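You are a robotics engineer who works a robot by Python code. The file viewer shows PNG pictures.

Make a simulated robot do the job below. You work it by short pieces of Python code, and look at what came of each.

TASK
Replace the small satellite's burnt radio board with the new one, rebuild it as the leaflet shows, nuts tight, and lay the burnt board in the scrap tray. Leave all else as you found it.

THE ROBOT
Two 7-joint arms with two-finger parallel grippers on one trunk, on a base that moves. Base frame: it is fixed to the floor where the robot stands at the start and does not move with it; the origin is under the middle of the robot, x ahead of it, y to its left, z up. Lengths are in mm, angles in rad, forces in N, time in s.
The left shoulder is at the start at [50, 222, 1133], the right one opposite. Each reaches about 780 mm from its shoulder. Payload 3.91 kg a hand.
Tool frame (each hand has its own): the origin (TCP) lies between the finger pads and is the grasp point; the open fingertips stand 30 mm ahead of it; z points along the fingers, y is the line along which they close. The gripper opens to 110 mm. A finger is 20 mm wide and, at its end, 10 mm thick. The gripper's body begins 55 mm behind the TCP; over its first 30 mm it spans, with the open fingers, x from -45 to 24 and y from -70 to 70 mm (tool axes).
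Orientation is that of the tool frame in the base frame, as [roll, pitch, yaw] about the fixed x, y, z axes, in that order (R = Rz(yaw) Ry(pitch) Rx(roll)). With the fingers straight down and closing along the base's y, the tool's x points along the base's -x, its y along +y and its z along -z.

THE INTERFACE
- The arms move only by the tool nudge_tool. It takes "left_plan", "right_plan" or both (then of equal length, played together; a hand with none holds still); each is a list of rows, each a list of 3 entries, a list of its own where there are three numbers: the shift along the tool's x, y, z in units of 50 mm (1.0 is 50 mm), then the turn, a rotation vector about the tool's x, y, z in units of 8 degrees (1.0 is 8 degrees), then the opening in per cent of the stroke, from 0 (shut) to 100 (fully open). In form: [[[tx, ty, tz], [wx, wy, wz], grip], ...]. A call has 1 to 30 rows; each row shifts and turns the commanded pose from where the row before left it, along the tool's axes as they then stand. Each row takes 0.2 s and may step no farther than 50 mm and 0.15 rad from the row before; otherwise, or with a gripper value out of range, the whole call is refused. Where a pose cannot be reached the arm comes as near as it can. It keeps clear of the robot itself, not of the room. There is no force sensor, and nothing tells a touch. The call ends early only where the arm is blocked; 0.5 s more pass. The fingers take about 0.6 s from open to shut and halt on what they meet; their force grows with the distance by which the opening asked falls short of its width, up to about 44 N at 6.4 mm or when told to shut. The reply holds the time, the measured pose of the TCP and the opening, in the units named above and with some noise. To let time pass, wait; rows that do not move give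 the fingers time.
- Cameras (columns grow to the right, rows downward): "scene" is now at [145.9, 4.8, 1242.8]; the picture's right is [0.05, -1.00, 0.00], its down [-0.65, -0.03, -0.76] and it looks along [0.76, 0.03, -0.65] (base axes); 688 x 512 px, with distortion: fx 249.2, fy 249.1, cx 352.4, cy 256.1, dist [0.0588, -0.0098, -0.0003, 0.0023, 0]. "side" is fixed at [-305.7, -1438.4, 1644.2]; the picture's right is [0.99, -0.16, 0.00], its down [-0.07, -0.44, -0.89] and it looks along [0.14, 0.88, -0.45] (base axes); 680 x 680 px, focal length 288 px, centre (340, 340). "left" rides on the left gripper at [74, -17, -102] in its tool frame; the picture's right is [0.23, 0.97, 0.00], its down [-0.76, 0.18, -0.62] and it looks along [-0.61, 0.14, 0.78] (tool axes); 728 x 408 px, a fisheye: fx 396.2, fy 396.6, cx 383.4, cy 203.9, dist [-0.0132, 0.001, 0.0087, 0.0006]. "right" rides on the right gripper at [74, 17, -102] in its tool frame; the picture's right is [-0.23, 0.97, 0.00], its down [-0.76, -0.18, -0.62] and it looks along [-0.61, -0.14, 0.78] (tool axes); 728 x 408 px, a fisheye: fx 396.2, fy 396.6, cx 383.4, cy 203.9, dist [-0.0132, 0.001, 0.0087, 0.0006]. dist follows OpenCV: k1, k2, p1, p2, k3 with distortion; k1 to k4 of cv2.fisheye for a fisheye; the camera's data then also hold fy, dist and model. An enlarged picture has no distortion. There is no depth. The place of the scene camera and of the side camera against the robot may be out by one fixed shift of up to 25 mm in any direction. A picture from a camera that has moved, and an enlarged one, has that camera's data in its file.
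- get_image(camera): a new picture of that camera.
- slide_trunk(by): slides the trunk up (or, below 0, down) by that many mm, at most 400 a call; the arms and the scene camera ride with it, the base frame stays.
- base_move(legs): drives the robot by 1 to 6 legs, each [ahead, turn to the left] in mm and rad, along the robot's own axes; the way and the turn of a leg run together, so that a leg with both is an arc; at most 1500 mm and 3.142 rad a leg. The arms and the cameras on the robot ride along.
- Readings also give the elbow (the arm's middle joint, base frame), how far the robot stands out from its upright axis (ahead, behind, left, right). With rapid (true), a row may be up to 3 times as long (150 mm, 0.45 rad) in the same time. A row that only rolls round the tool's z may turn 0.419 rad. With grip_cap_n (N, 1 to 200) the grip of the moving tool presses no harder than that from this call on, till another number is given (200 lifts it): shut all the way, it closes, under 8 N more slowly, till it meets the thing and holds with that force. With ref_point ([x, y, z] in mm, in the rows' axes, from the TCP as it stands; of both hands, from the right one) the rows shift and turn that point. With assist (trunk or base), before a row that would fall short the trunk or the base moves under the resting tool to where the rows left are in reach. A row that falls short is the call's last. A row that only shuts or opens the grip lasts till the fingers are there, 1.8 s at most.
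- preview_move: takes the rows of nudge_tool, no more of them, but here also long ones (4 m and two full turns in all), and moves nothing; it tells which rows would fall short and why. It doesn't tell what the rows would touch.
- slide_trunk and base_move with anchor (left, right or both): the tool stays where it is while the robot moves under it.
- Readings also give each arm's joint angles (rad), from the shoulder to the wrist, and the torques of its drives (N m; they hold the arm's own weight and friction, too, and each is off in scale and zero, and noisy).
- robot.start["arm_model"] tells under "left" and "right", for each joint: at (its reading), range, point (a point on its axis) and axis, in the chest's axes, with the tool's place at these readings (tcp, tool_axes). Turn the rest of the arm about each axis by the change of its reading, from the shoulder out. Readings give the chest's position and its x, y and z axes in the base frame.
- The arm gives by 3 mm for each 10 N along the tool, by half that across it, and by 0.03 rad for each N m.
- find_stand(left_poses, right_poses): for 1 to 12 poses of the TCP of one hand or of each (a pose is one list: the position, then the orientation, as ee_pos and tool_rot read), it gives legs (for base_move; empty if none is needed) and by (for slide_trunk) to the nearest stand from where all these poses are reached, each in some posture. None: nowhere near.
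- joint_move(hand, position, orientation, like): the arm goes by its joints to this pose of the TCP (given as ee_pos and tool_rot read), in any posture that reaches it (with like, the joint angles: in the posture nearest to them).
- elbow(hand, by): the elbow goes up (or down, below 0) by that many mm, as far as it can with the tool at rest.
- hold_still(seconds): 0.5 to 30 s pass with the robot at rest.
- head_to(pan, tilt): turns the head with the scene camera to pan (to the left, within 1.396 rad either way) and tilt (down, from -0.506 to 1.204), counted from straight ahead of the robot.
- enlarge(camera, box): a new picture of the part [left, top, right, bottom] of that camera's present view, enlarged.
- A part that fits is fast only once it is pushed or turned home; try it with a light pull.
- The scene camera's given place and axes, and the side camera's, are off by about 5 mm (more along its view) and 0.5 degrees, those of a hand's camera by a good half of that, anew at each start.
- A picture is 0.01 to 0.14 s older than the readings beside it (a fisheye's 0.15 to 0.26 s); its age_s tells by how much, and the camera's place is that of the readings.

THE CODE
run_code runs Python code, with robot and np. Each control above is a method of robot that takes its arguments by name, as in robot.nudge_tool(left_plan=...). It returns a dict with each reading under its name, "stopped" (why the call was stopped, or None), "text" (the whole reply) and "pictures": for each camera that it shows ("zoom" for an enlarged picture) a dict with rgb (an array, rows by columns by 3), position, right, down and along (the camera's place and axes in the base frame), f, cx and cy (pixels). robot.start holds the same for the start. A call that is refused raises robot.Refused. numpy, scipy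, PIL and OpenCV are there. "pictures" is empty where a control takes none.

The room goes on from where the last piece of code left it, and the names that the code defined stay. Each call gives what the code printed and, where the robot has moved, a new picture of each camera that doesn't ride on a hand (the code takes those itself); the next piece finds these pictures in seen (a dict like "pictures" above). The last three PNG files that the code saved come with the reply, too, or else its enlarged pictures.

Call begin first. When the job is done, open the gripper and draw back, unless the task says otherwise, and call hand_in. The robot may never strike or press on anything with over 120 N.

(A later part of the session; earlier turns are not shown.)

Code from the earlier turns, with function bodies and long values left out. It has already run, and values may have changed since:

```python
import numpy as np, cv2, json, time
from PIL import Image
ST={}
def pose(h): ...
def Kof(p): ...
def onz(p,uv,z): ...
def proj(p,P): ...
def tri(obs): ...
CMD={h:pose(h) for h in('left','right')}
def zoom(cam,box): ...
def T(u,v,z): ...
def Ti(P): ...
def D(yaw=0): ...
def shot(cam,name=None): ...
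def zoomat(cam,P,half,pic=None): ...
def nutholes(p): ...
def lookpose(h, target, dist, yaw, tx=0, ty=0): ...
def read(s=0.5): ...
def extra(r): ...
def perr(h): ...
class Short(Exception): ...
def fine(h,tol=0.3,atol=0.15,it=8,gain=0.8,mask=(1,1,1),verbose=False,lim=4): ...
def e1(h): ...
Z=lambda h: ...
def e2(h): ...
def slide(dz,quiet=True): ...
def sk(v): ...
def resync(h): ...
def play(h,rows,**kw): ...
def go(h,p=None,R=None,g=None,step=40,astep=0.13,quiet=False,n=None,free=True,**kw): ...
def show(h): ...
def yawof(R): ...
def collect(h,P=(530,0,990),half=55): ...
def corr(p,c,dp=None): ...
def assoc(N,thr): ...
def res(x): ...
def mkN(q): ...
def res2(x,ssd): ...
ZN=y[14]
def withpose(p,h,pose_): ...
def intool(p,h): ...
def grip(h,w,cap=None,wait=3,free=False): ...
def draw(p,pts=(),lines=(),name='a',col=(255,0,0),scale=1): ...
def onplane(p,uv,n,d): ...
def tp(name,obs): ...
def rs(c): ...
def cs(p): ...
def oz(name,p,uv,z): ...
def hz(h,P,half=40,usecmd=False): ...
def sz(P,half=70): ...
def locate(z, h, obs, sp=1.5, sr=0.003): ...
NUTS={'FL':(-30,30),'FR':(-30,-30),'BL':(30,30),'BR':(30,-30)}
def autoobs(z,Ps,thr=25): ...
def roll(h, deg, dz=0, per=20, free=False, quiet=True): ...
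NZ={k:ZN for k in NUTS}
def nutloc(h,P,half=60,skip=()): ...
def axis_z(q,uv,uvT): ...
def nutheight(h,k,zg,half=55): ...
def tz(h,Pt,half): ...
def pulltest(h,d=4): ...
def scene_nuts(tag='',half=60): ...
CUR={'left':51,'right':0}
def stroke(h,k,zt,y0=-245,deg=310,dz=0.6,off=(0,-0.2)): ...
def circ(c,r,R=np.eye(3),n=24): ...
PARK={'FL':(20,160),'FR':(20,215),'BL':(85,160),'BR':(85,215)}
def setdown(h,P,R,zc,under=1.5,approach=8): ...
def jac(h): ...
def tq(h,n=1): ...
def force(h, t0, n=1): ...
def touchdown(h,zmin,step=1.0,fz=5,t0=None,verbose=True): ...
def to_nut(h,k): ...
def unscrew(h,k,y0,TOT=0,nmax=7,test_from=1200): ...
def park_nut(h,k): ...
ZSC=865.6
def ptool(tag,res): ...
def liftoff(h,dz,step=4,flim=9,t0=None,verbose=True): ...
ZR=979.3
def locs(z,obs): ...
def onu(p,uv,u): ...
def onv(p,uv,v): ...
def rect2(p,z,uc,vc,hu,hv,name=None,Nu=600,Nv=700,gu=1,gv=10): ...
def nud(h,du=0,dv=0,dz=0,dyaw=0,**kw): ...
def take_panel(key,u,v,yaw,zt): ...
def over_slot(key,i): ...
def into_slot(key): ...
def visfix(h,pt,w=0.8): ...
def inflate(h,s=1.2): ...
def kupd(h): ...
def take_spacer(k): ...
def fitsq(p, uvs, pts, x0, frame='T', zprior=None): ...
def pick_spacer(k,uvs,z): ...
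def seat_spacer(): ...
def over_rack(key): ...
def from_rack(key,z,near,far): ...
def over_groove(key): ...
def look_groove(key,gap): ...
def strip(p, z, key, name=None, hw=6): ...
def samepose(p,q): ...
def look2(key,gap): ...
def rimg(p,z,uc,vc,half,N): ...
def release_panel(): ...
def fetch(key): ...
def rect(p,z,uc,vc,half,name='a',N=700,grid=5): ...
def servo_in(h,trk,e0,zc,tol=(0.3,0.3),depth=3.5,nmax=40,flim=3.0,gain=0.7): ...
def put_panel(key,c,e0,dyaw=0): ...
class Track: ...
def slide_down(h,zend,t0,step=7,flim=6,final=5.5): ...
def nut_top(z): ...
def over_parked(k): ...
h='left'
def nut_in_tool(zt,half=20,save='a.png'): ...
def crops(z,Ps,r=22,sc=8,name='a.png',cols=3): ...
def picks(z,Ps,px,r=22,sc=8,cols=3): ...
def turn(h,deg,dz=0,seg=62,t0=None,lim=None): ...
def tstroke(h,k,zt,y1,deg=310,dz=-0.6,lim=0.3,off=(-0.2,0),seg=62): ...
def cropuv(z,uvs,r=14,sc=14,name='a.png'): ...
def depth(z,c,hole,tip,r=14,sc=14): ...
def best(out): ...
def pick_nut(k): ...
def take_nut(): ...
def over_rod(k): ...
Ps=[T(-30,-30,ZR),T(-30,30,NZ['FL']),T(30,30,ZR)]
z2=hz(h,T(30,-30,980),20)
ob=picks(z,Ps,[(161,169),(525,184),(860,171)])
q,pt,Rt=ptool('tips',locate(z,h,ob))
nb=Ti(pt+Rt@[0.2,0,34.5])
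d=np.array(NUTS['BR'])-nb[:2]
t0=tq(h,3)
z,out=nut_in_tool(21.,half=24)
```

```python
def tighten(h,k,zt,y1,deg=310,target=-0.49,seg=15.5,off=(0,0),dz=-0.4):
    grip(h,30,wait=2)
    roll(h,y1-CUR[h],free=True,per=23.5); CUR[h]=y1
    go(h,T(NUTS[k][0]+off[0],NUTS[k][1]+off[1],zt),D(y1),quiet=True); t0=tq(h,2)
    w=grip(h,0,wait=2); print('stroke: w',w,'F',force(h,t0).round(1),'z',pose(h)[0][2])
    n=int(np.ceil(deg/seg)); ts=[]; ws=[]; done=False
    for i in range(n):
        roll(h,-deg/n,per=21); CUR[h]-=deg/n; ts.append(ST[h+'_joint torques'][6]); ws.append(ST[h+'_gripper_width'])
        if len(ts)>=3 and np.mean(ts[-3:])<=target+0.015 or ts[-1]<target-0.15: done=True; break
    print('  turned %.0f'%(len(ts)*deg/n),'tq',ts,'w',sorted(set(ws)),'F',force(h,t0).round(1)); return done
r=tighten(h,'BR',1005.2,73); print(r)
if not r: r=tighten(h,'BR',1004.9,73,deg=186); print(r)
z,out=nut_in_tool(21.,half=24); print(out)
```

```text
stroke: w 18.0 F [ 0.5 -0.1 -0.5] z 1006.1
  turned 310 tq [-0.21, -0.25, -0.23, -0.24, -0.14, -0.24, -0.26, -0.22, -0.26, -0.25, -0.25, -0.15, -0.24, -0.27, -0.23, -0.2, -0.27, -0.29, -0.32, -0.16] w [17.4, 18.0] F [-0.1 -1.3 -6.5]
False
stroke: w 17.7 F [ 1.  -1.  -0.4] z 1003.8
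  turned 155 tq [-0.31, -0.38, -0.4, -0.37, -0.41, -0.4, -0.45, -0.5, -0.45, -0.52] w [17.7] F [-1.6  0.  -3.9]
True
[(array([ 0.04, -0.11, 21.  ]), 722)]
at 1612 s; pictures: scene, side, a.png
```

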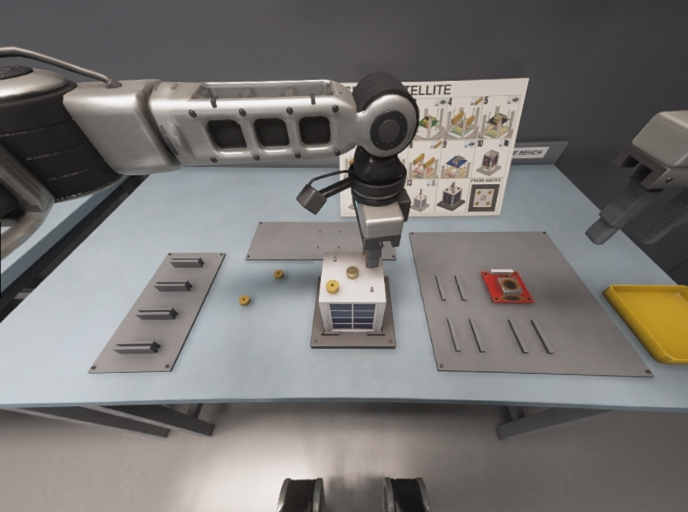

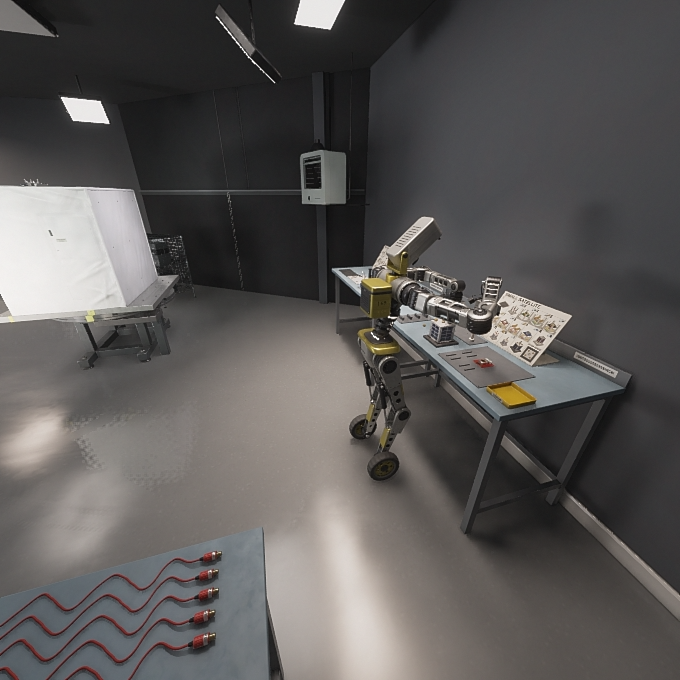

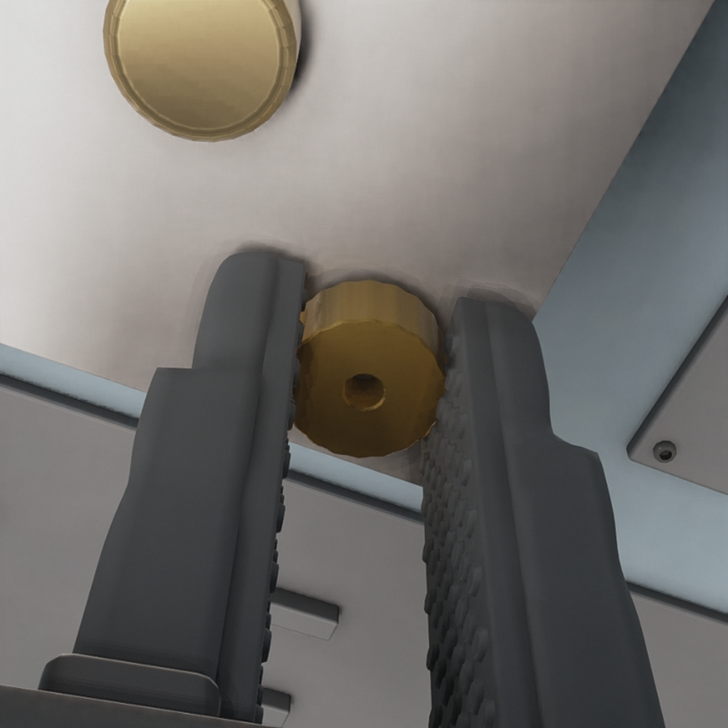

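```python
NZ['BR']=ZN-0.6
def leave():
    grip(h,30,wait=2); p=Ti(CMD[h][0]); go(h,CMD[h][0]+[0,0,1025-p[2]],step=8,quiet=True); roll(h,0-CUR[h],free=True,per=23.5); CUR[h]=0
def pick_nut(k):
    P=PARK[k]; p=Ti(CMD[h][0]); go(h,T(p[0],p[1],1045),D(0),g=32/1.1,step=20,quiet=True)
    go(h,T(*P,1045),D(0),step=35,quiet=True); go(h,T(*P,910),D(0),step=25,quiet=True); go(h,T(*P,898),D(0),step=4,quiet=True); read()
    z,out=nut_in_tool(898-863.3,half=22); c=best(out); print('hover',c)
    nud(h,du=-c[0],dv=c[1],free=True); go(h,CMD[h][0]*[1,1,0]+[0,0,884.8],step=4,quiet=True); read()
    for i in range(4):
        zt=0.5*(pose(h)[0][2]+CMD[h][0][2])-863.3; a=best(nut_in_tool(zt)[1]); print('  zt %.1f'%zt,a)
        if abs(a[0])<0.5 and abs(a[1])<1: break
        nud(h,du=-a[0]*0.8,dv=a[1]*0.8,free=False); read()
leave(); pick_nut('FR')
a=best(nut_in_tool(21.)[1]); roll(h,-180,free=False); read(); b=best(nut_in_tool(21.)[1]); roll(h,180,free=False); read(); c=best(nut_in_tool(21.)[1]); print(a,b,c,pose(h)[0][2])
```

```text
hover [ 2.22  0.62 34.7 ]
  zt 21.6 [-0.55  0.35 21.6 ]
  zt 21.6 [-0.35  0.33 21.65]
[ 0.05  0.28 21.  ] [ 0.5  -0.47 21.  ] [ 1.23 -0.35 21.  ] 884.8
at 1630 s; pictures: scene, side, a.png
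```

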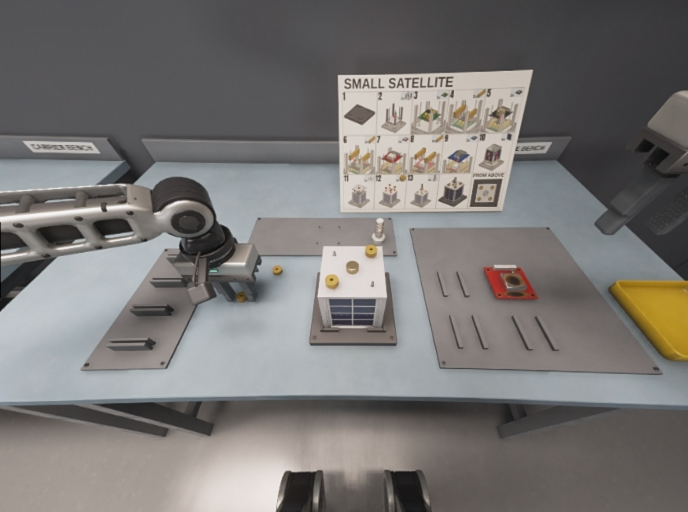

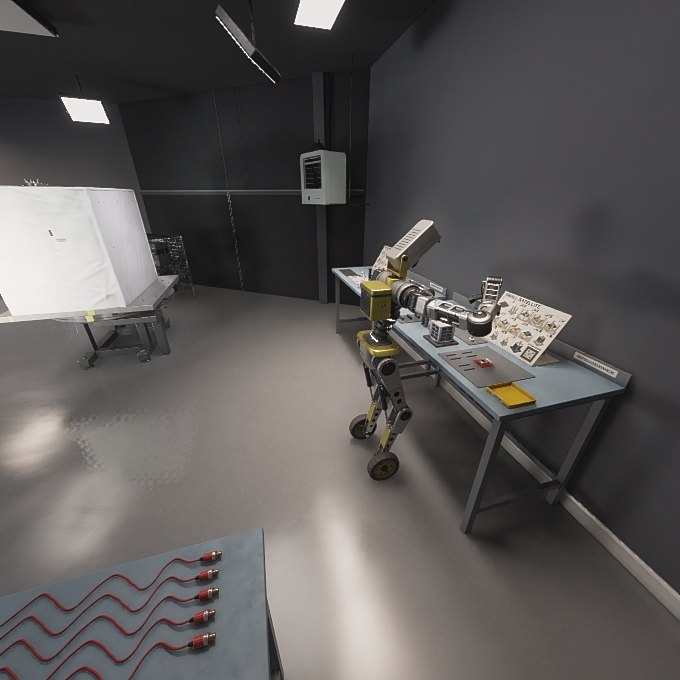

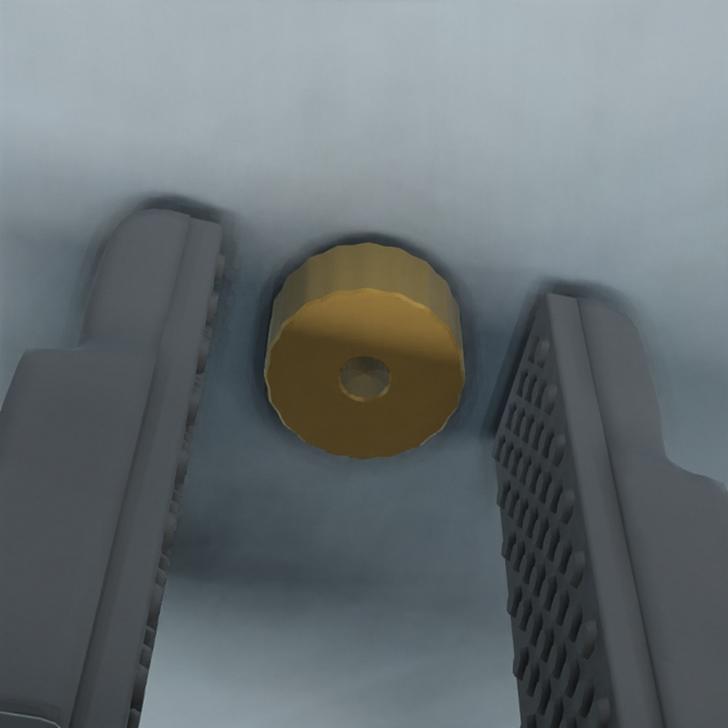

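```python
for i in range(4):
    a=best(nut_in_tool(21.5)[1]); print(a,pose(h)[0][2])
    if abs(a[0])<0.5: break
    nud(h,du=-a[0]*0.8,free=False); read()
take_nut()
over_rod('FR')
z=hz(h,T(0,0,975),48); Image.fromarray(z['rgb']).save('b.png')
Ps=[T(30,-30,NZ['BR']),T(-30,30,NZ['FL']),T(30,30,ZR),T(-50,-50,970.4),T(-50,50,970.4),T(50,50,970.4)]
crops(z,Ps); print([proj(z,P)[0].round(1) for P in Ps]); print(nutholes(z))
```

```text
[ 0.9  -0.29 21.5 ] 884.8
[-0.22 -0.18 21.5 ] 884.2
w 17.5
left T [ 18.2 214.3 908.6] yaw -0.5 w 17.5 err [ 0.4 -1.3 -1. ] [ 0.21  0.01 -0.47] t 1633.4
[(array([ 0.05, -0.09, 21.  ]), 1499)]
left T [ -30.9  -31.1 1024.9] yaw -0.5 w 17.3 err [-0.8 -1.  -0.7] [-0.1  -0.05 -0.54] t 1638.2
[1.58, 0.18, -1.524, 1.836, 1.592, -1.613, 1.639]
[array([199.8, 463.8]), array([491.9, 325.3]), array([402.8, 485.9]), array([175.6, 150.4]), array([590.6, 241.5]), array([436.1, 518.3])]
[(201.07185628742516, 461.20359281437123, 167), (582.5322580645161, 430.61290322580646, 62), (493.4498269896194, 323.34602076124565, 289)]
at 1638 s; pictures: scene, side, b.png, a.png
```

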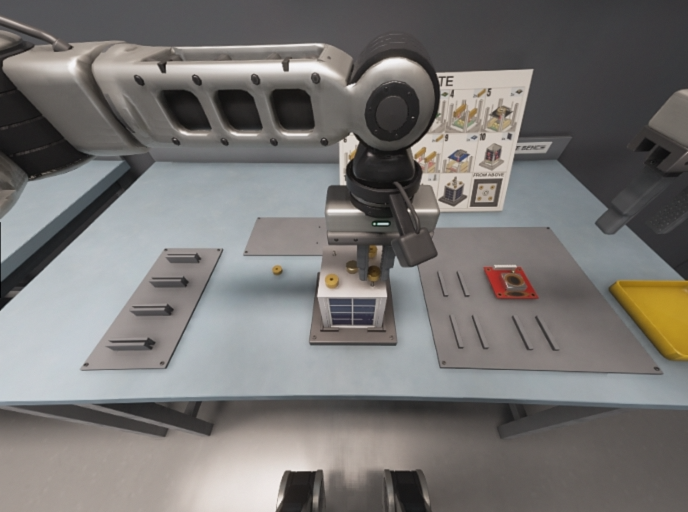

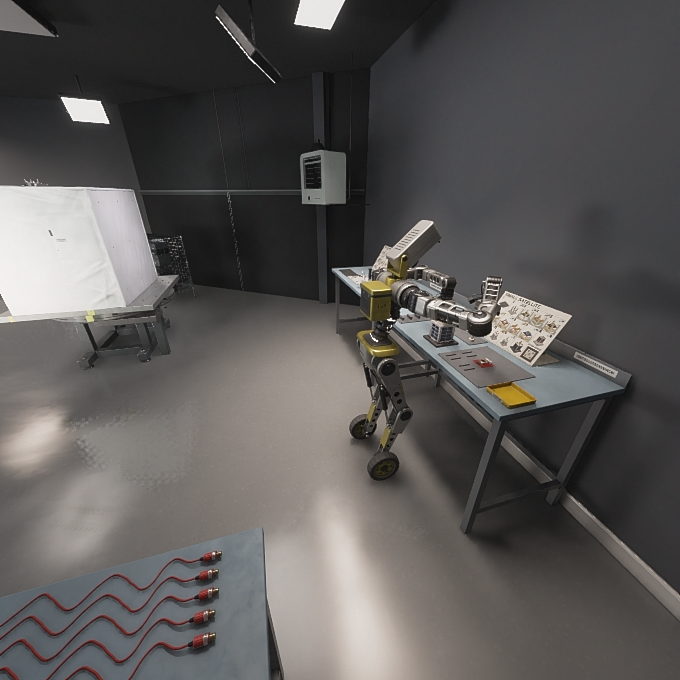

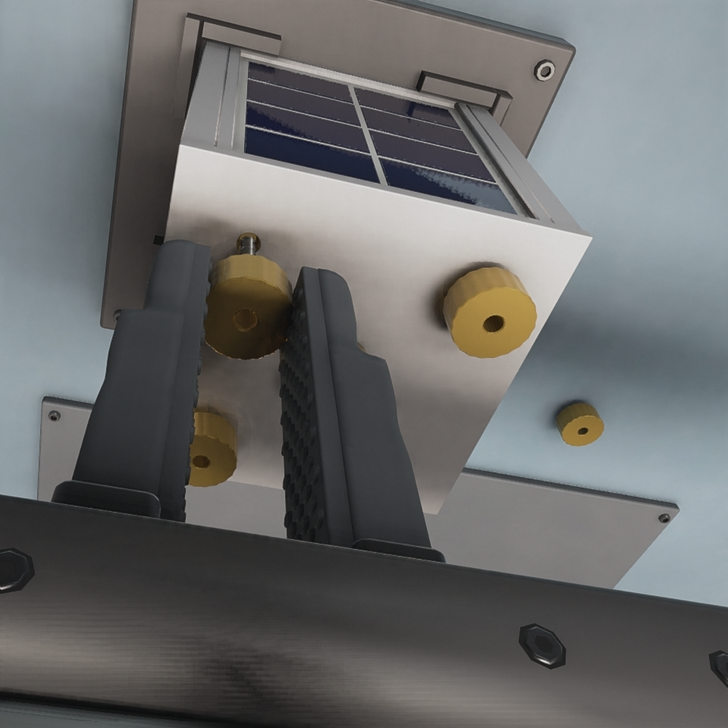

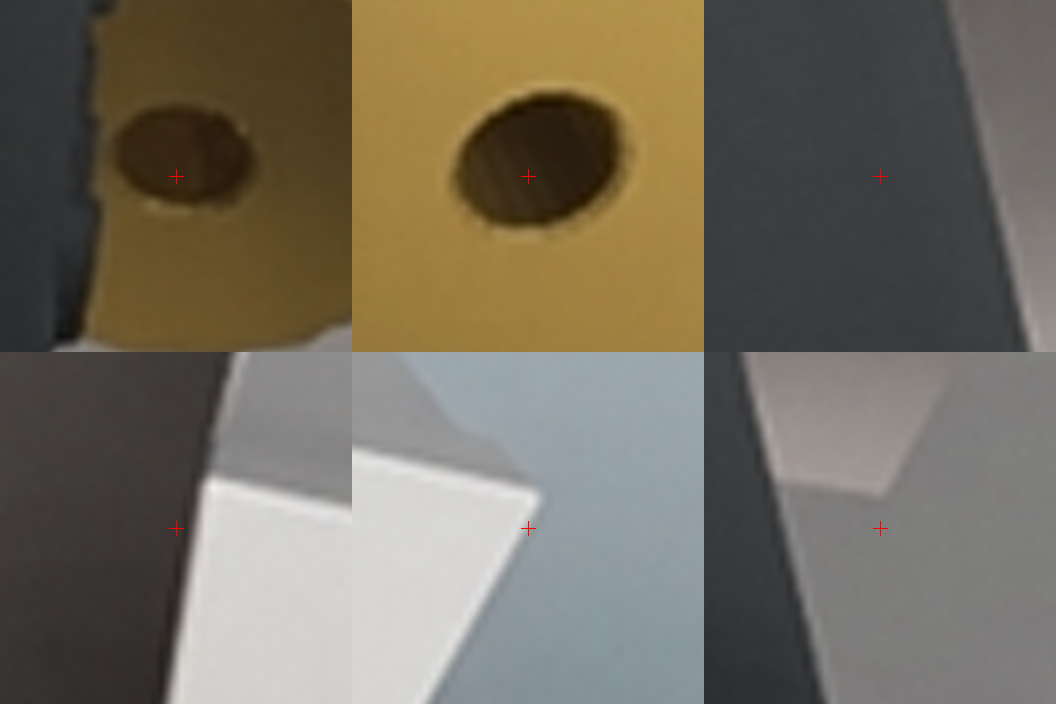

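```python
ob=picks(z,Ps,[(184,157),(540,160),None,(204,475),(545,490),(885,498)])
o2=ob[:2]+[((545,70.7),T(-66,66,ZSC))]
q,pt,Rt=ptool('nuts',locate(z,h,o2)); nb=Ti(pt+Rt@[0,0,34.5]); print('nut bottom',nb.round(2))
print('lid corners',[Ti(onz(q,uv,970.2)).round(2) for uv,P in ob[2:]])
def align(k,n=2):
    for i in range(n):
        read(); z=hz(h,T(0,0,975),48); ob=autoobs(z,[T(*NUTS[j],NZ[j]) for j in NUTS if NZ[j]],thr=12)
        q,(pt,Rt),e=locate(z,h,ob); nb=Ti(pt+Rt@[0,0,34.5]); d=np.array(NUTS[k])-nb[:2]
        print('  n',len(ob),'res %.1f'%e,'nut bottom',nb.round(2),'cmd',Ti(CMD[h][0]).round(2))
        if np.linalg.norm(d)<0.55: break
        nud(h,du=d[0]*.9,dv=d[1]*.9)
d=np.array(NUTS['FR'])-nb[:2]; nud(h,du=d[0],dv=d[1],dz=-8,step=2.5); align('FR',3)
t0=tq(h,3)
print(touchdown(h,1002,step=1.0,fz=4,t0=t0)); show(h)
```

```text
nuts vis [ -30.99  -30.04 1025.61] cmd [ -30.14  -30.17 1025.63] rot [ 0.04  0.17 -0.5 ] res 0.6
nut bottom [-31.1  -30.01 991.11]
lid corners [array([-50.99, -49.9 , 970.2 ]), array([-50.75,  50.13, 970.2 ]), array([ 49.26,  49.87, 970.2 ])]
  n 2 res 0.3 nut bottom [-29.59 -30.   983.94] cmd [ -29.05  -30.16 1017.63]
   z 1016.6 meas 1017.0 F [-0.4  0.7  1.5]
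   z 1015.6 meas 1016.7 F [-0.1  0.2  0.1]
   z 1014.6 meas 1016.3 F [-0.4  0.7  1.7]
   z 1013.6 meas 1013.9 F [-0.1  0.5  1.1]
   z 1012.6 meas 1014.0 F [-0.9 -0.2  1.6]
   z 1011.6 meas 1013.9 F [-2.6  0.2  3.4]
   z 1010.6 meas 1013.7 F [-3.6  0.8  5.9]
True
left T [ -29.6  -30.9 1013.7] yaw -0.7 w 17.3 err [-0.5 -0.7  3.1] [-0.16  0.23 -0.65] t 1644.1
at 1644 s; pictures: scene, side, 2663_zoom.png
```

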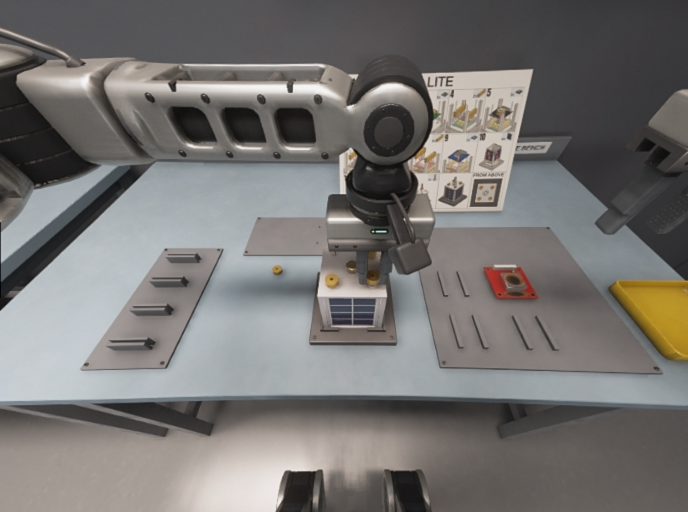

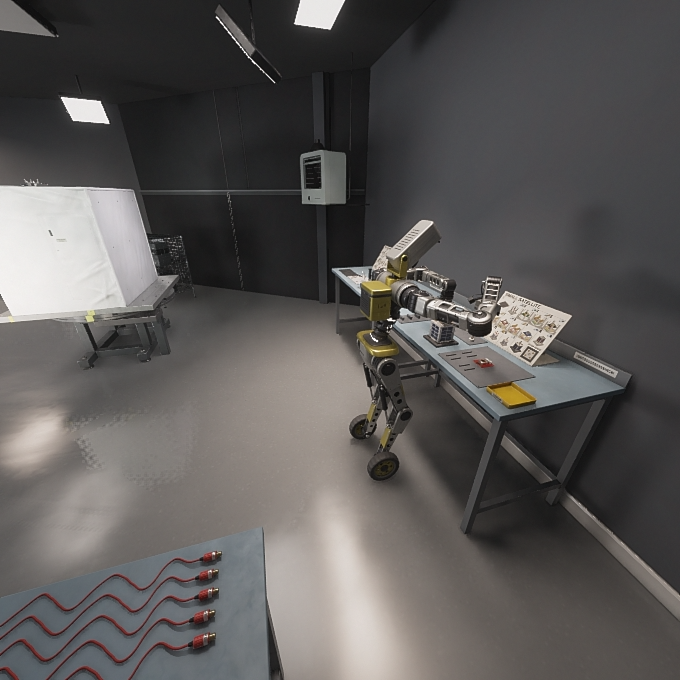

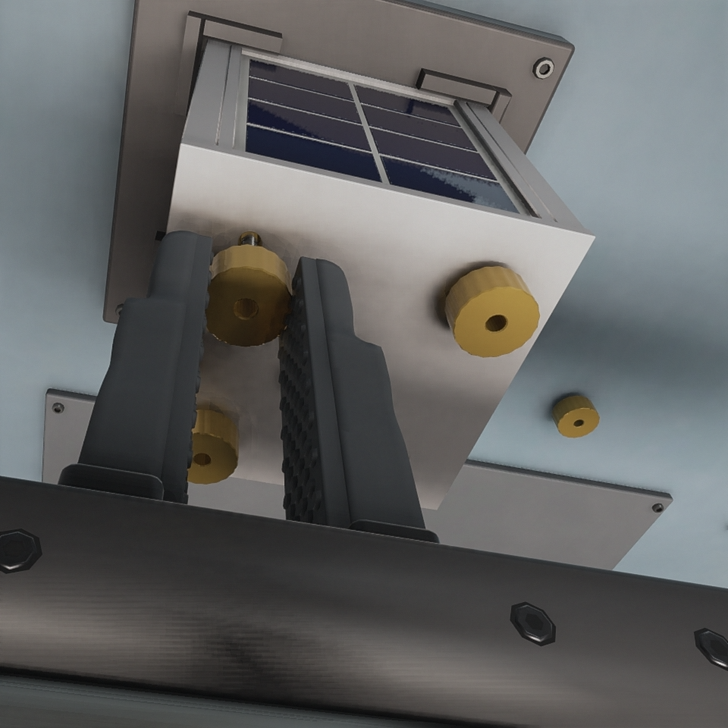

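```python
nud(h,dz=2.5,du=-1.0,dv=0.1); print(force(h,t0).round(1)); show(h)
print(touchdown(h,1002,step=1.0,fz=4,t0=t0)); show(h)
```

```text
[ 0.2 -0.  -0.8]
left T [ -29.6  -30.8 1014.3] yaw -0.4 w 17.3 err [ 0.5 -0.7  1.2] [-0.16 -0.05 -0.42] t 1644.7
   z 1012.1 meas 1013.6 F [-0.2  0.3  0.9]
   z 1011.1 meas 1012.5 F [-1.  -1.4  1.7]
   z 1010.1 meas 1010.6 F [-0.6 -3.1 -0.8]
   z 1009.1 meas 1010.6 F [-0.3 -0.8  0.7]
   z 1008.1 meas 1008.7 F [-0.8  0.   1.2]
   z 1007.1 meas 1008.7 F [-0.4 -2.5  3. ]
   z 1006.1 meas 1008.7 F [-0.5 -2.1  5.6]
True
left T [ -31.8  -30.2 1008.7] yaw -0.5 w 17.3 err [-1.8 -0.1  2.6] [-0.04 -0.05 -0.54] t 1647.8
at 1648 s; pictures: scene, side
```

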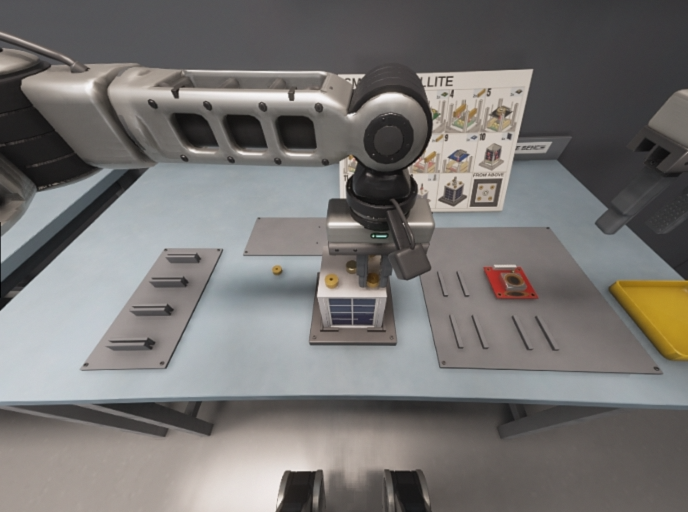

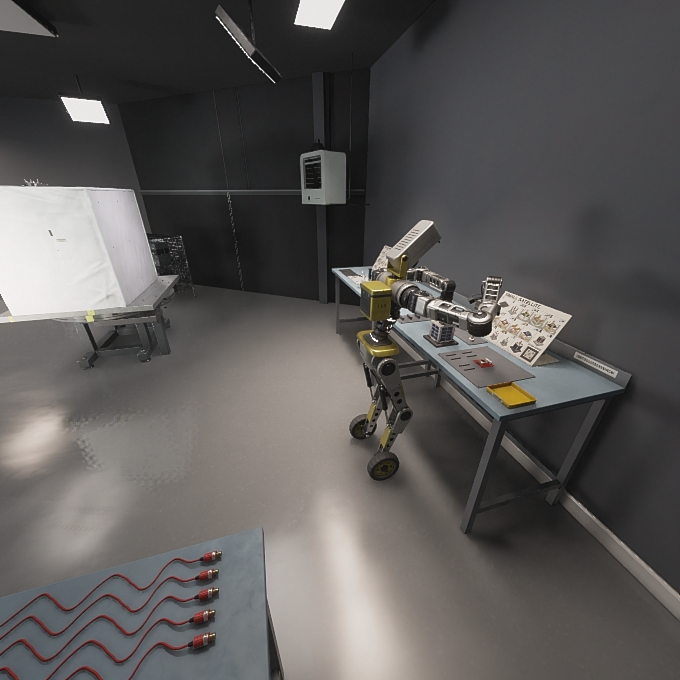

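```python
CUR[h]=0; j0=np.rad2deg(ST['left_joint angles'][6]); yend=round(-j0-154); print(yend)
turn(h,yend,dz=0,t0=t0,seg=84); print(Ti(CMD[h][0]).round(2))
nud(h,dz=1.0)
for zt in (1007.2,1006.6,1006.0):
    r=tstroke(h,'FR',zt,yend+309,seg=104,off=(-0.1,-0.1))
    if r: break
z,out=nut_in_tool(21.,half=24); print(out)
```

```text
-248
  yaw -83 z 1008.6 err [-1.3  0.2  2.5] dyaw -0.7 tq7 -0.27 w 17.3 j7 0.19 [-0.5 -0.4  2.9]
  yaw -165 z 1008.6 err [0.1 1.5 2.5] dyaw -0.7 tq7 -0.26 w 17.3 j7 -1.257 [-0.3 -3.   2.9]
  yaw -248 z 1008.0 err [ 0.1 -1.3  1.9] dyaw -0.6 tq7 -0.25 w 17.3 j7 -2.697 [-0.3 -2.6  3.6]
[ -30.05  -30.06 1006.13]
stroke: w 17.4 F [-0.3 -0.1 -0.2] z 1008.2
  yaw -42 z 1008.0 err [-0.7 -1.   1. ] dyaw -0.6 tq7 -0.25 w 17.4 j7 0.894 [ 0.4 -2.8  2.3]
  yaw -146 z 1007.8 err [-0.9 -1.   1. ] dyaw -0.6 tq7 -0.25 w 17.4 j7 -0.913 [ 0.1 -2.8  3. ]
  yaw -249 z 1007.0 err [-0.8  0.8  0.4] dyaw -0.7 tq7 -0.24 w 17.4 j7 -2.714 [-0.3 -0.5  2.3]
stroke: w 17.9 F [ 1.4 -1.  -0.1] z 1006.1
  yaw -42 z 1007.2 err [-0.5 -0.5  0.8] dyaw -0.7 tq7 -0.25 w 17.6 j7 0.892 [ 1.4 -3.1 -0.1]
  yaw -146 z 1007.0 err [-1.7 -0.9  0.8] dyaw -1.0 tq7 -0.25 w 17.6 j7 -0.916 [-1.8 -3.1 -0.7]
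  yaw -249 z 1006.0 err [0.  1.2 0. ] dyaw -0.5 tq7 -0.21 w 17.6 j7 -2.714 [-0.4  0.1  0.7]
stroke: w 17.8 F [ 0.2 -0.5  0.5] z 1006.2
  yaw -42 z 1006.0 err [ 0.  -0.9  0.1] dyaw -0.6 tq7 -0.24 w 17.8 j7 0.89 [-0.3 -1.1 -0.5]
  yaw -146 z 1005.8 err [ 0.1 -0.9  0.1] dyaw -0.9 tq7 -0.26 w 17.7 j7 -0.918 [-2.6 -2.2  0.7]
  yaw -249 z 1006.0 err [0.5 0.7 0.5] dyaw -0.7 tq7 -0.19 w 17.7 j7 -2.717 [-1.4 -2.8  1.5]
[(array([-21.12,  47.57,  21.  ]), 953), (array([ 0.39, -0.5 , 21.  ]), 1015)]
at 1682 s; pictures: scene, side, a.png
```

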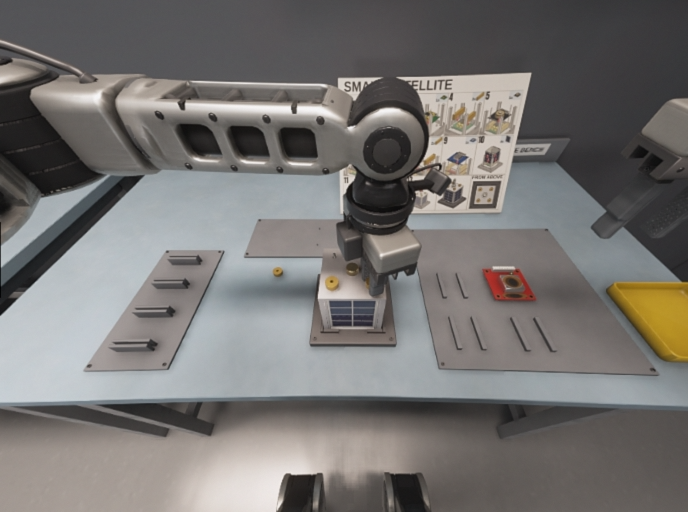

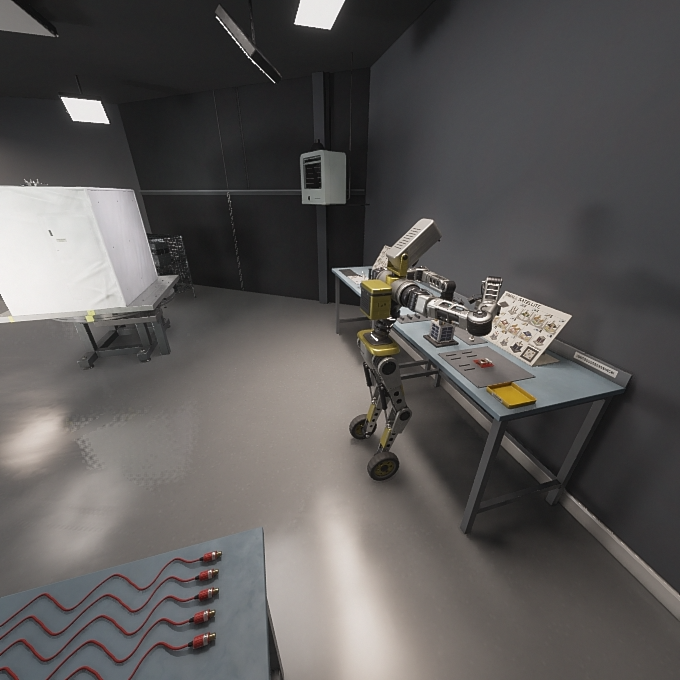

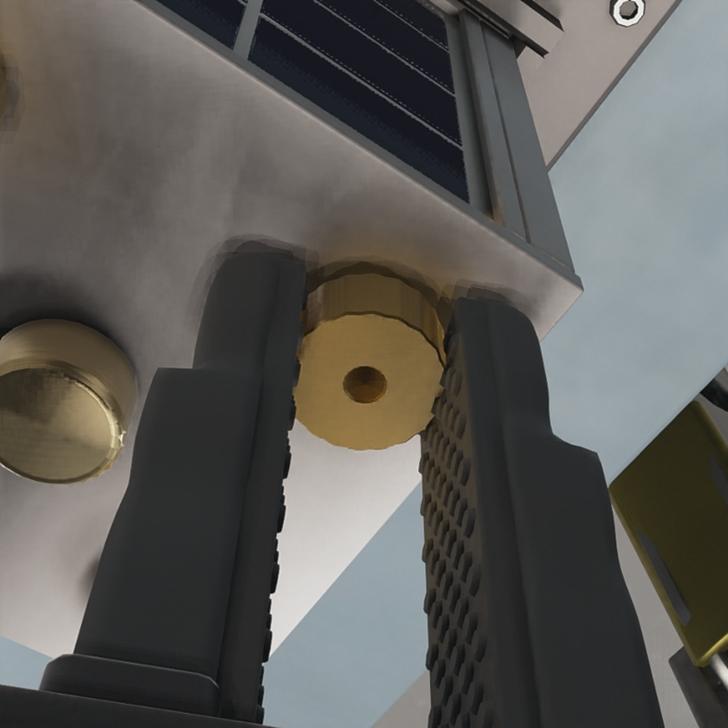

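```python
r=tighten(h,'FR',1005.2,61,off=(-0.1,-0.2)); print(r)
if not r: r=tighten(h,'FR',1004.9,61,deg=248,off=(-0.1,-0.2)); print(r)
z,out=nut_in_tool(21.,half=24); print(out)
```

```text
stroke: w 18.0 F [-0.3 -0.3  0.2] z 1005.9
  turned 310 tq [-0.23, -0.23, -0.22, -0.24, -0.25, -0.29, -0.23, -0.25, -0.17, -0.25, -0.24, -0.24, -0.24, -0.24, -0.13, -0.26, -0.28, -0.3, -0.31, -0.32] w [17.6, 17.7, 17.9, 18.0] F [-1.  -1.  -6.2]
False
stroke: w 18.1 F [-0.3 -0.4 -0.6] z 1004.4
  turned 124 tq [-0.33, -0.36, -0.39, -0.4, -0.42, -0.48, -0.49, -0.51] w [18.1] F [ 0.4 -3.9 -3.2]
True
[(array([-27.55,  53.05,  21.  ]), 582), (array([ 0.58, -0.11, 21.  ]), 610)]
at 1712 s; pictures: scene, side, a.png
```

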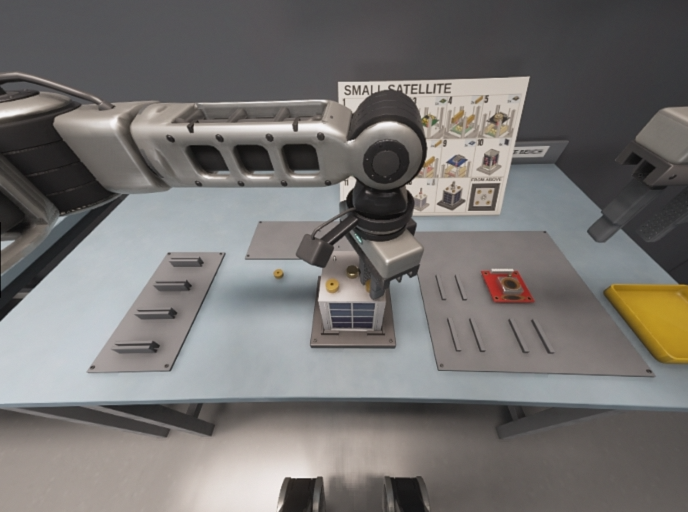

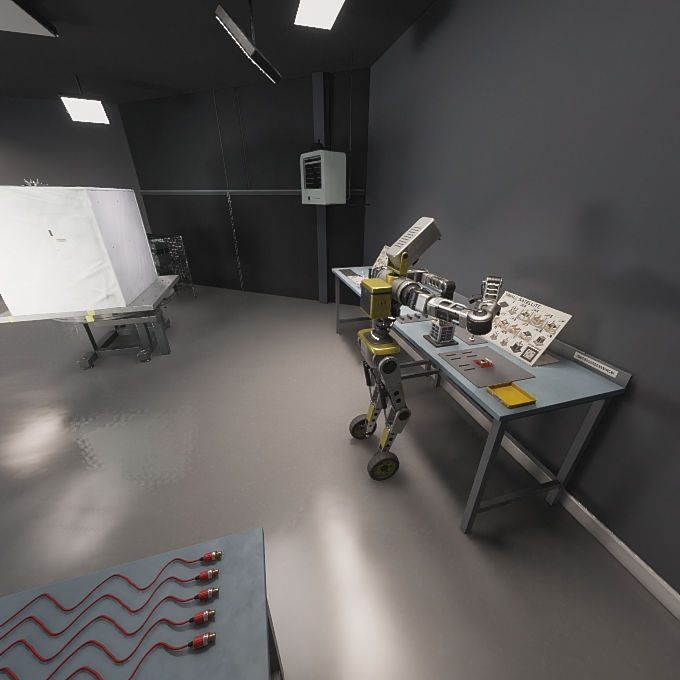

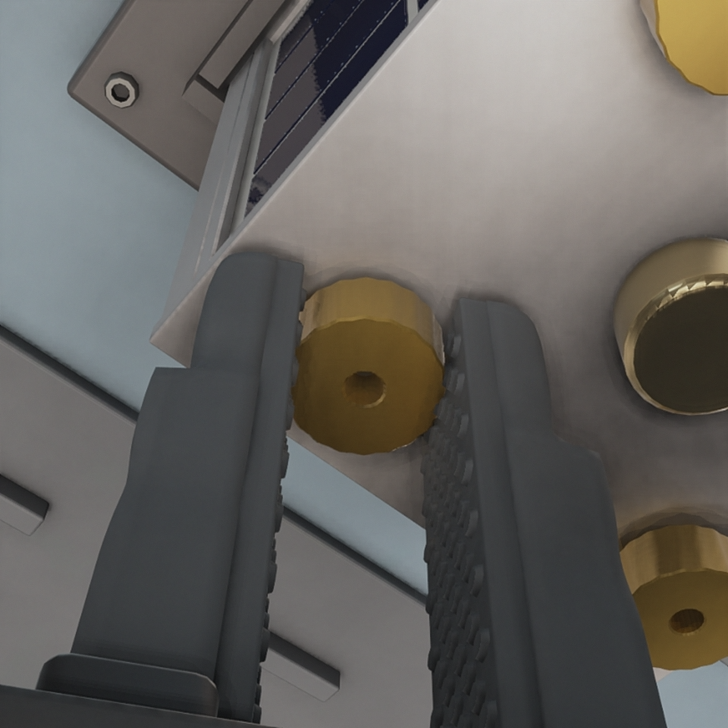

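```python
NZ['FR']=ZN-0.6
leave(); pick_nut('BL')
take_nut()
over_rod('BL')
z=hz(h,T(0,0,975),48); Image.fromarray(z['rgb']).save('a.png')
align('BL',1)
```

```text
hover [ 1.61  0.82 34.7 ]
  zt 21.9 [ 1.44 -1.13 21.91]
  zt 21.8 [-0.29 -0.03 21.81]
w 18.3
left T [ 84.4 159.9 910.3] yaw -0.7 w 18.3 err [1.4 0.  0.3] [ 0.09  0.31 -0.64] t 1726.8
[(array([ 0.33, -0.19, 21.  ]), 1459)]
left T [  28.1   32.2 1026.3] yaw -0.7 w 18.3 err [-1.6  1.9  0.2] [-0.02  0.12 -0.7 ] t 1731.0
[1.494, 0.354, -1.436, 1.765, 1.522, -1.689, 1.384]
  n 3 res 0.8 nut bottom [ 28.85  32.46 991.56] cmd [  29.73   30.29 1026.12]
at 1732 s; pictures: scene, side, b.png, a.png
```

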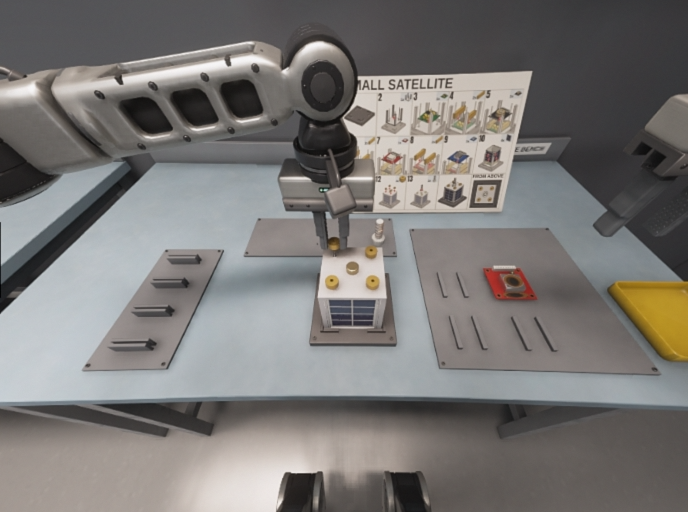

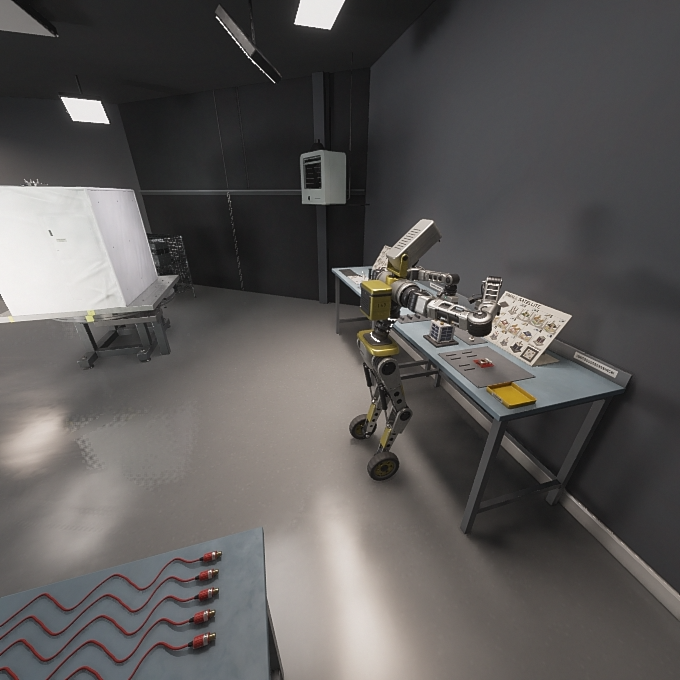

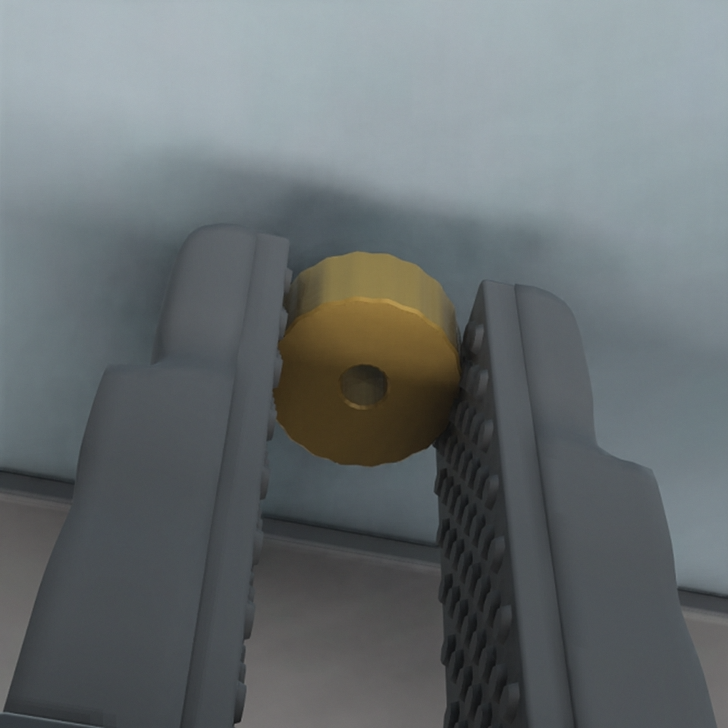

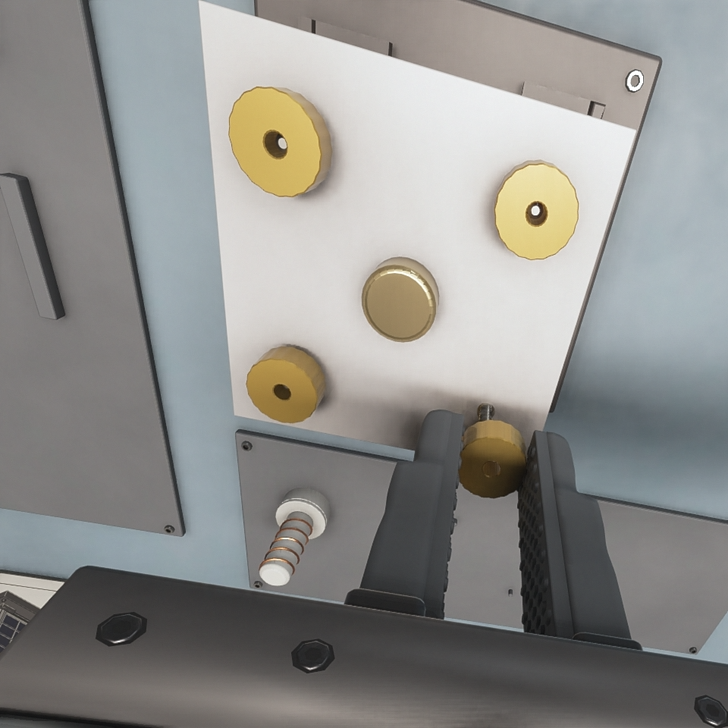

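```python
nud(h,dz=-8,step=2.5); align('BL',3)
t0=tq(h,3)
print(touchdown(h,1002,step=1.0,fz=4,t0=t0)); show(h)
```

```text
n 3 res 0.6 nut bottom [ 30.73  29.15 983.1 ] cmd [  30.76   28.08 1018.12]
  n 3 res 0.6 nut bottom [ 29.82  30.26 983.18] cmd [  30.1    28.84 1018.12]
   z 1017.1 meas 1016.6 F [-0.4  0.3  1.1]
   z 1016.1 meas 1016.8 F [-0.5  0.2  0.9]
   z 1015.1 meas 1015.4 F [-0.3 -0.   0.7]
   z 1014.1 meas 1015.0 F [-0.1  0.3  0.6]
   z 1013.1 meas 1013.8 F [-0.5  0.2  0.7]
   z 1012.1 meas 1012.6 F [-1.7  0.4  1.5]
   z 1011.1 meas 1010.9 F [-1.3  0.1  1.3]
   z 1010.1 meas 1009.2 F [-0.4 -0.1 -1. ]
   z 1009.1 meas 1009.2 F [-1.   0.2  0.9]
   z 1008.1 meas 1009.2 F [-1.2  0.6  3.3]
   z 1007.1 meas 1009.1 F [-1.1  0.8  5.8]
True
left T [  29.1   29.5 1009.1] yaw -0.7 w 18.3 err [-1.   0.7  2. ] [-0.02  0.18 -0.65] t 1741.0
at 1741 s; pictures: scene, side, 2793_zoom.png, 2797_zoom.png
```

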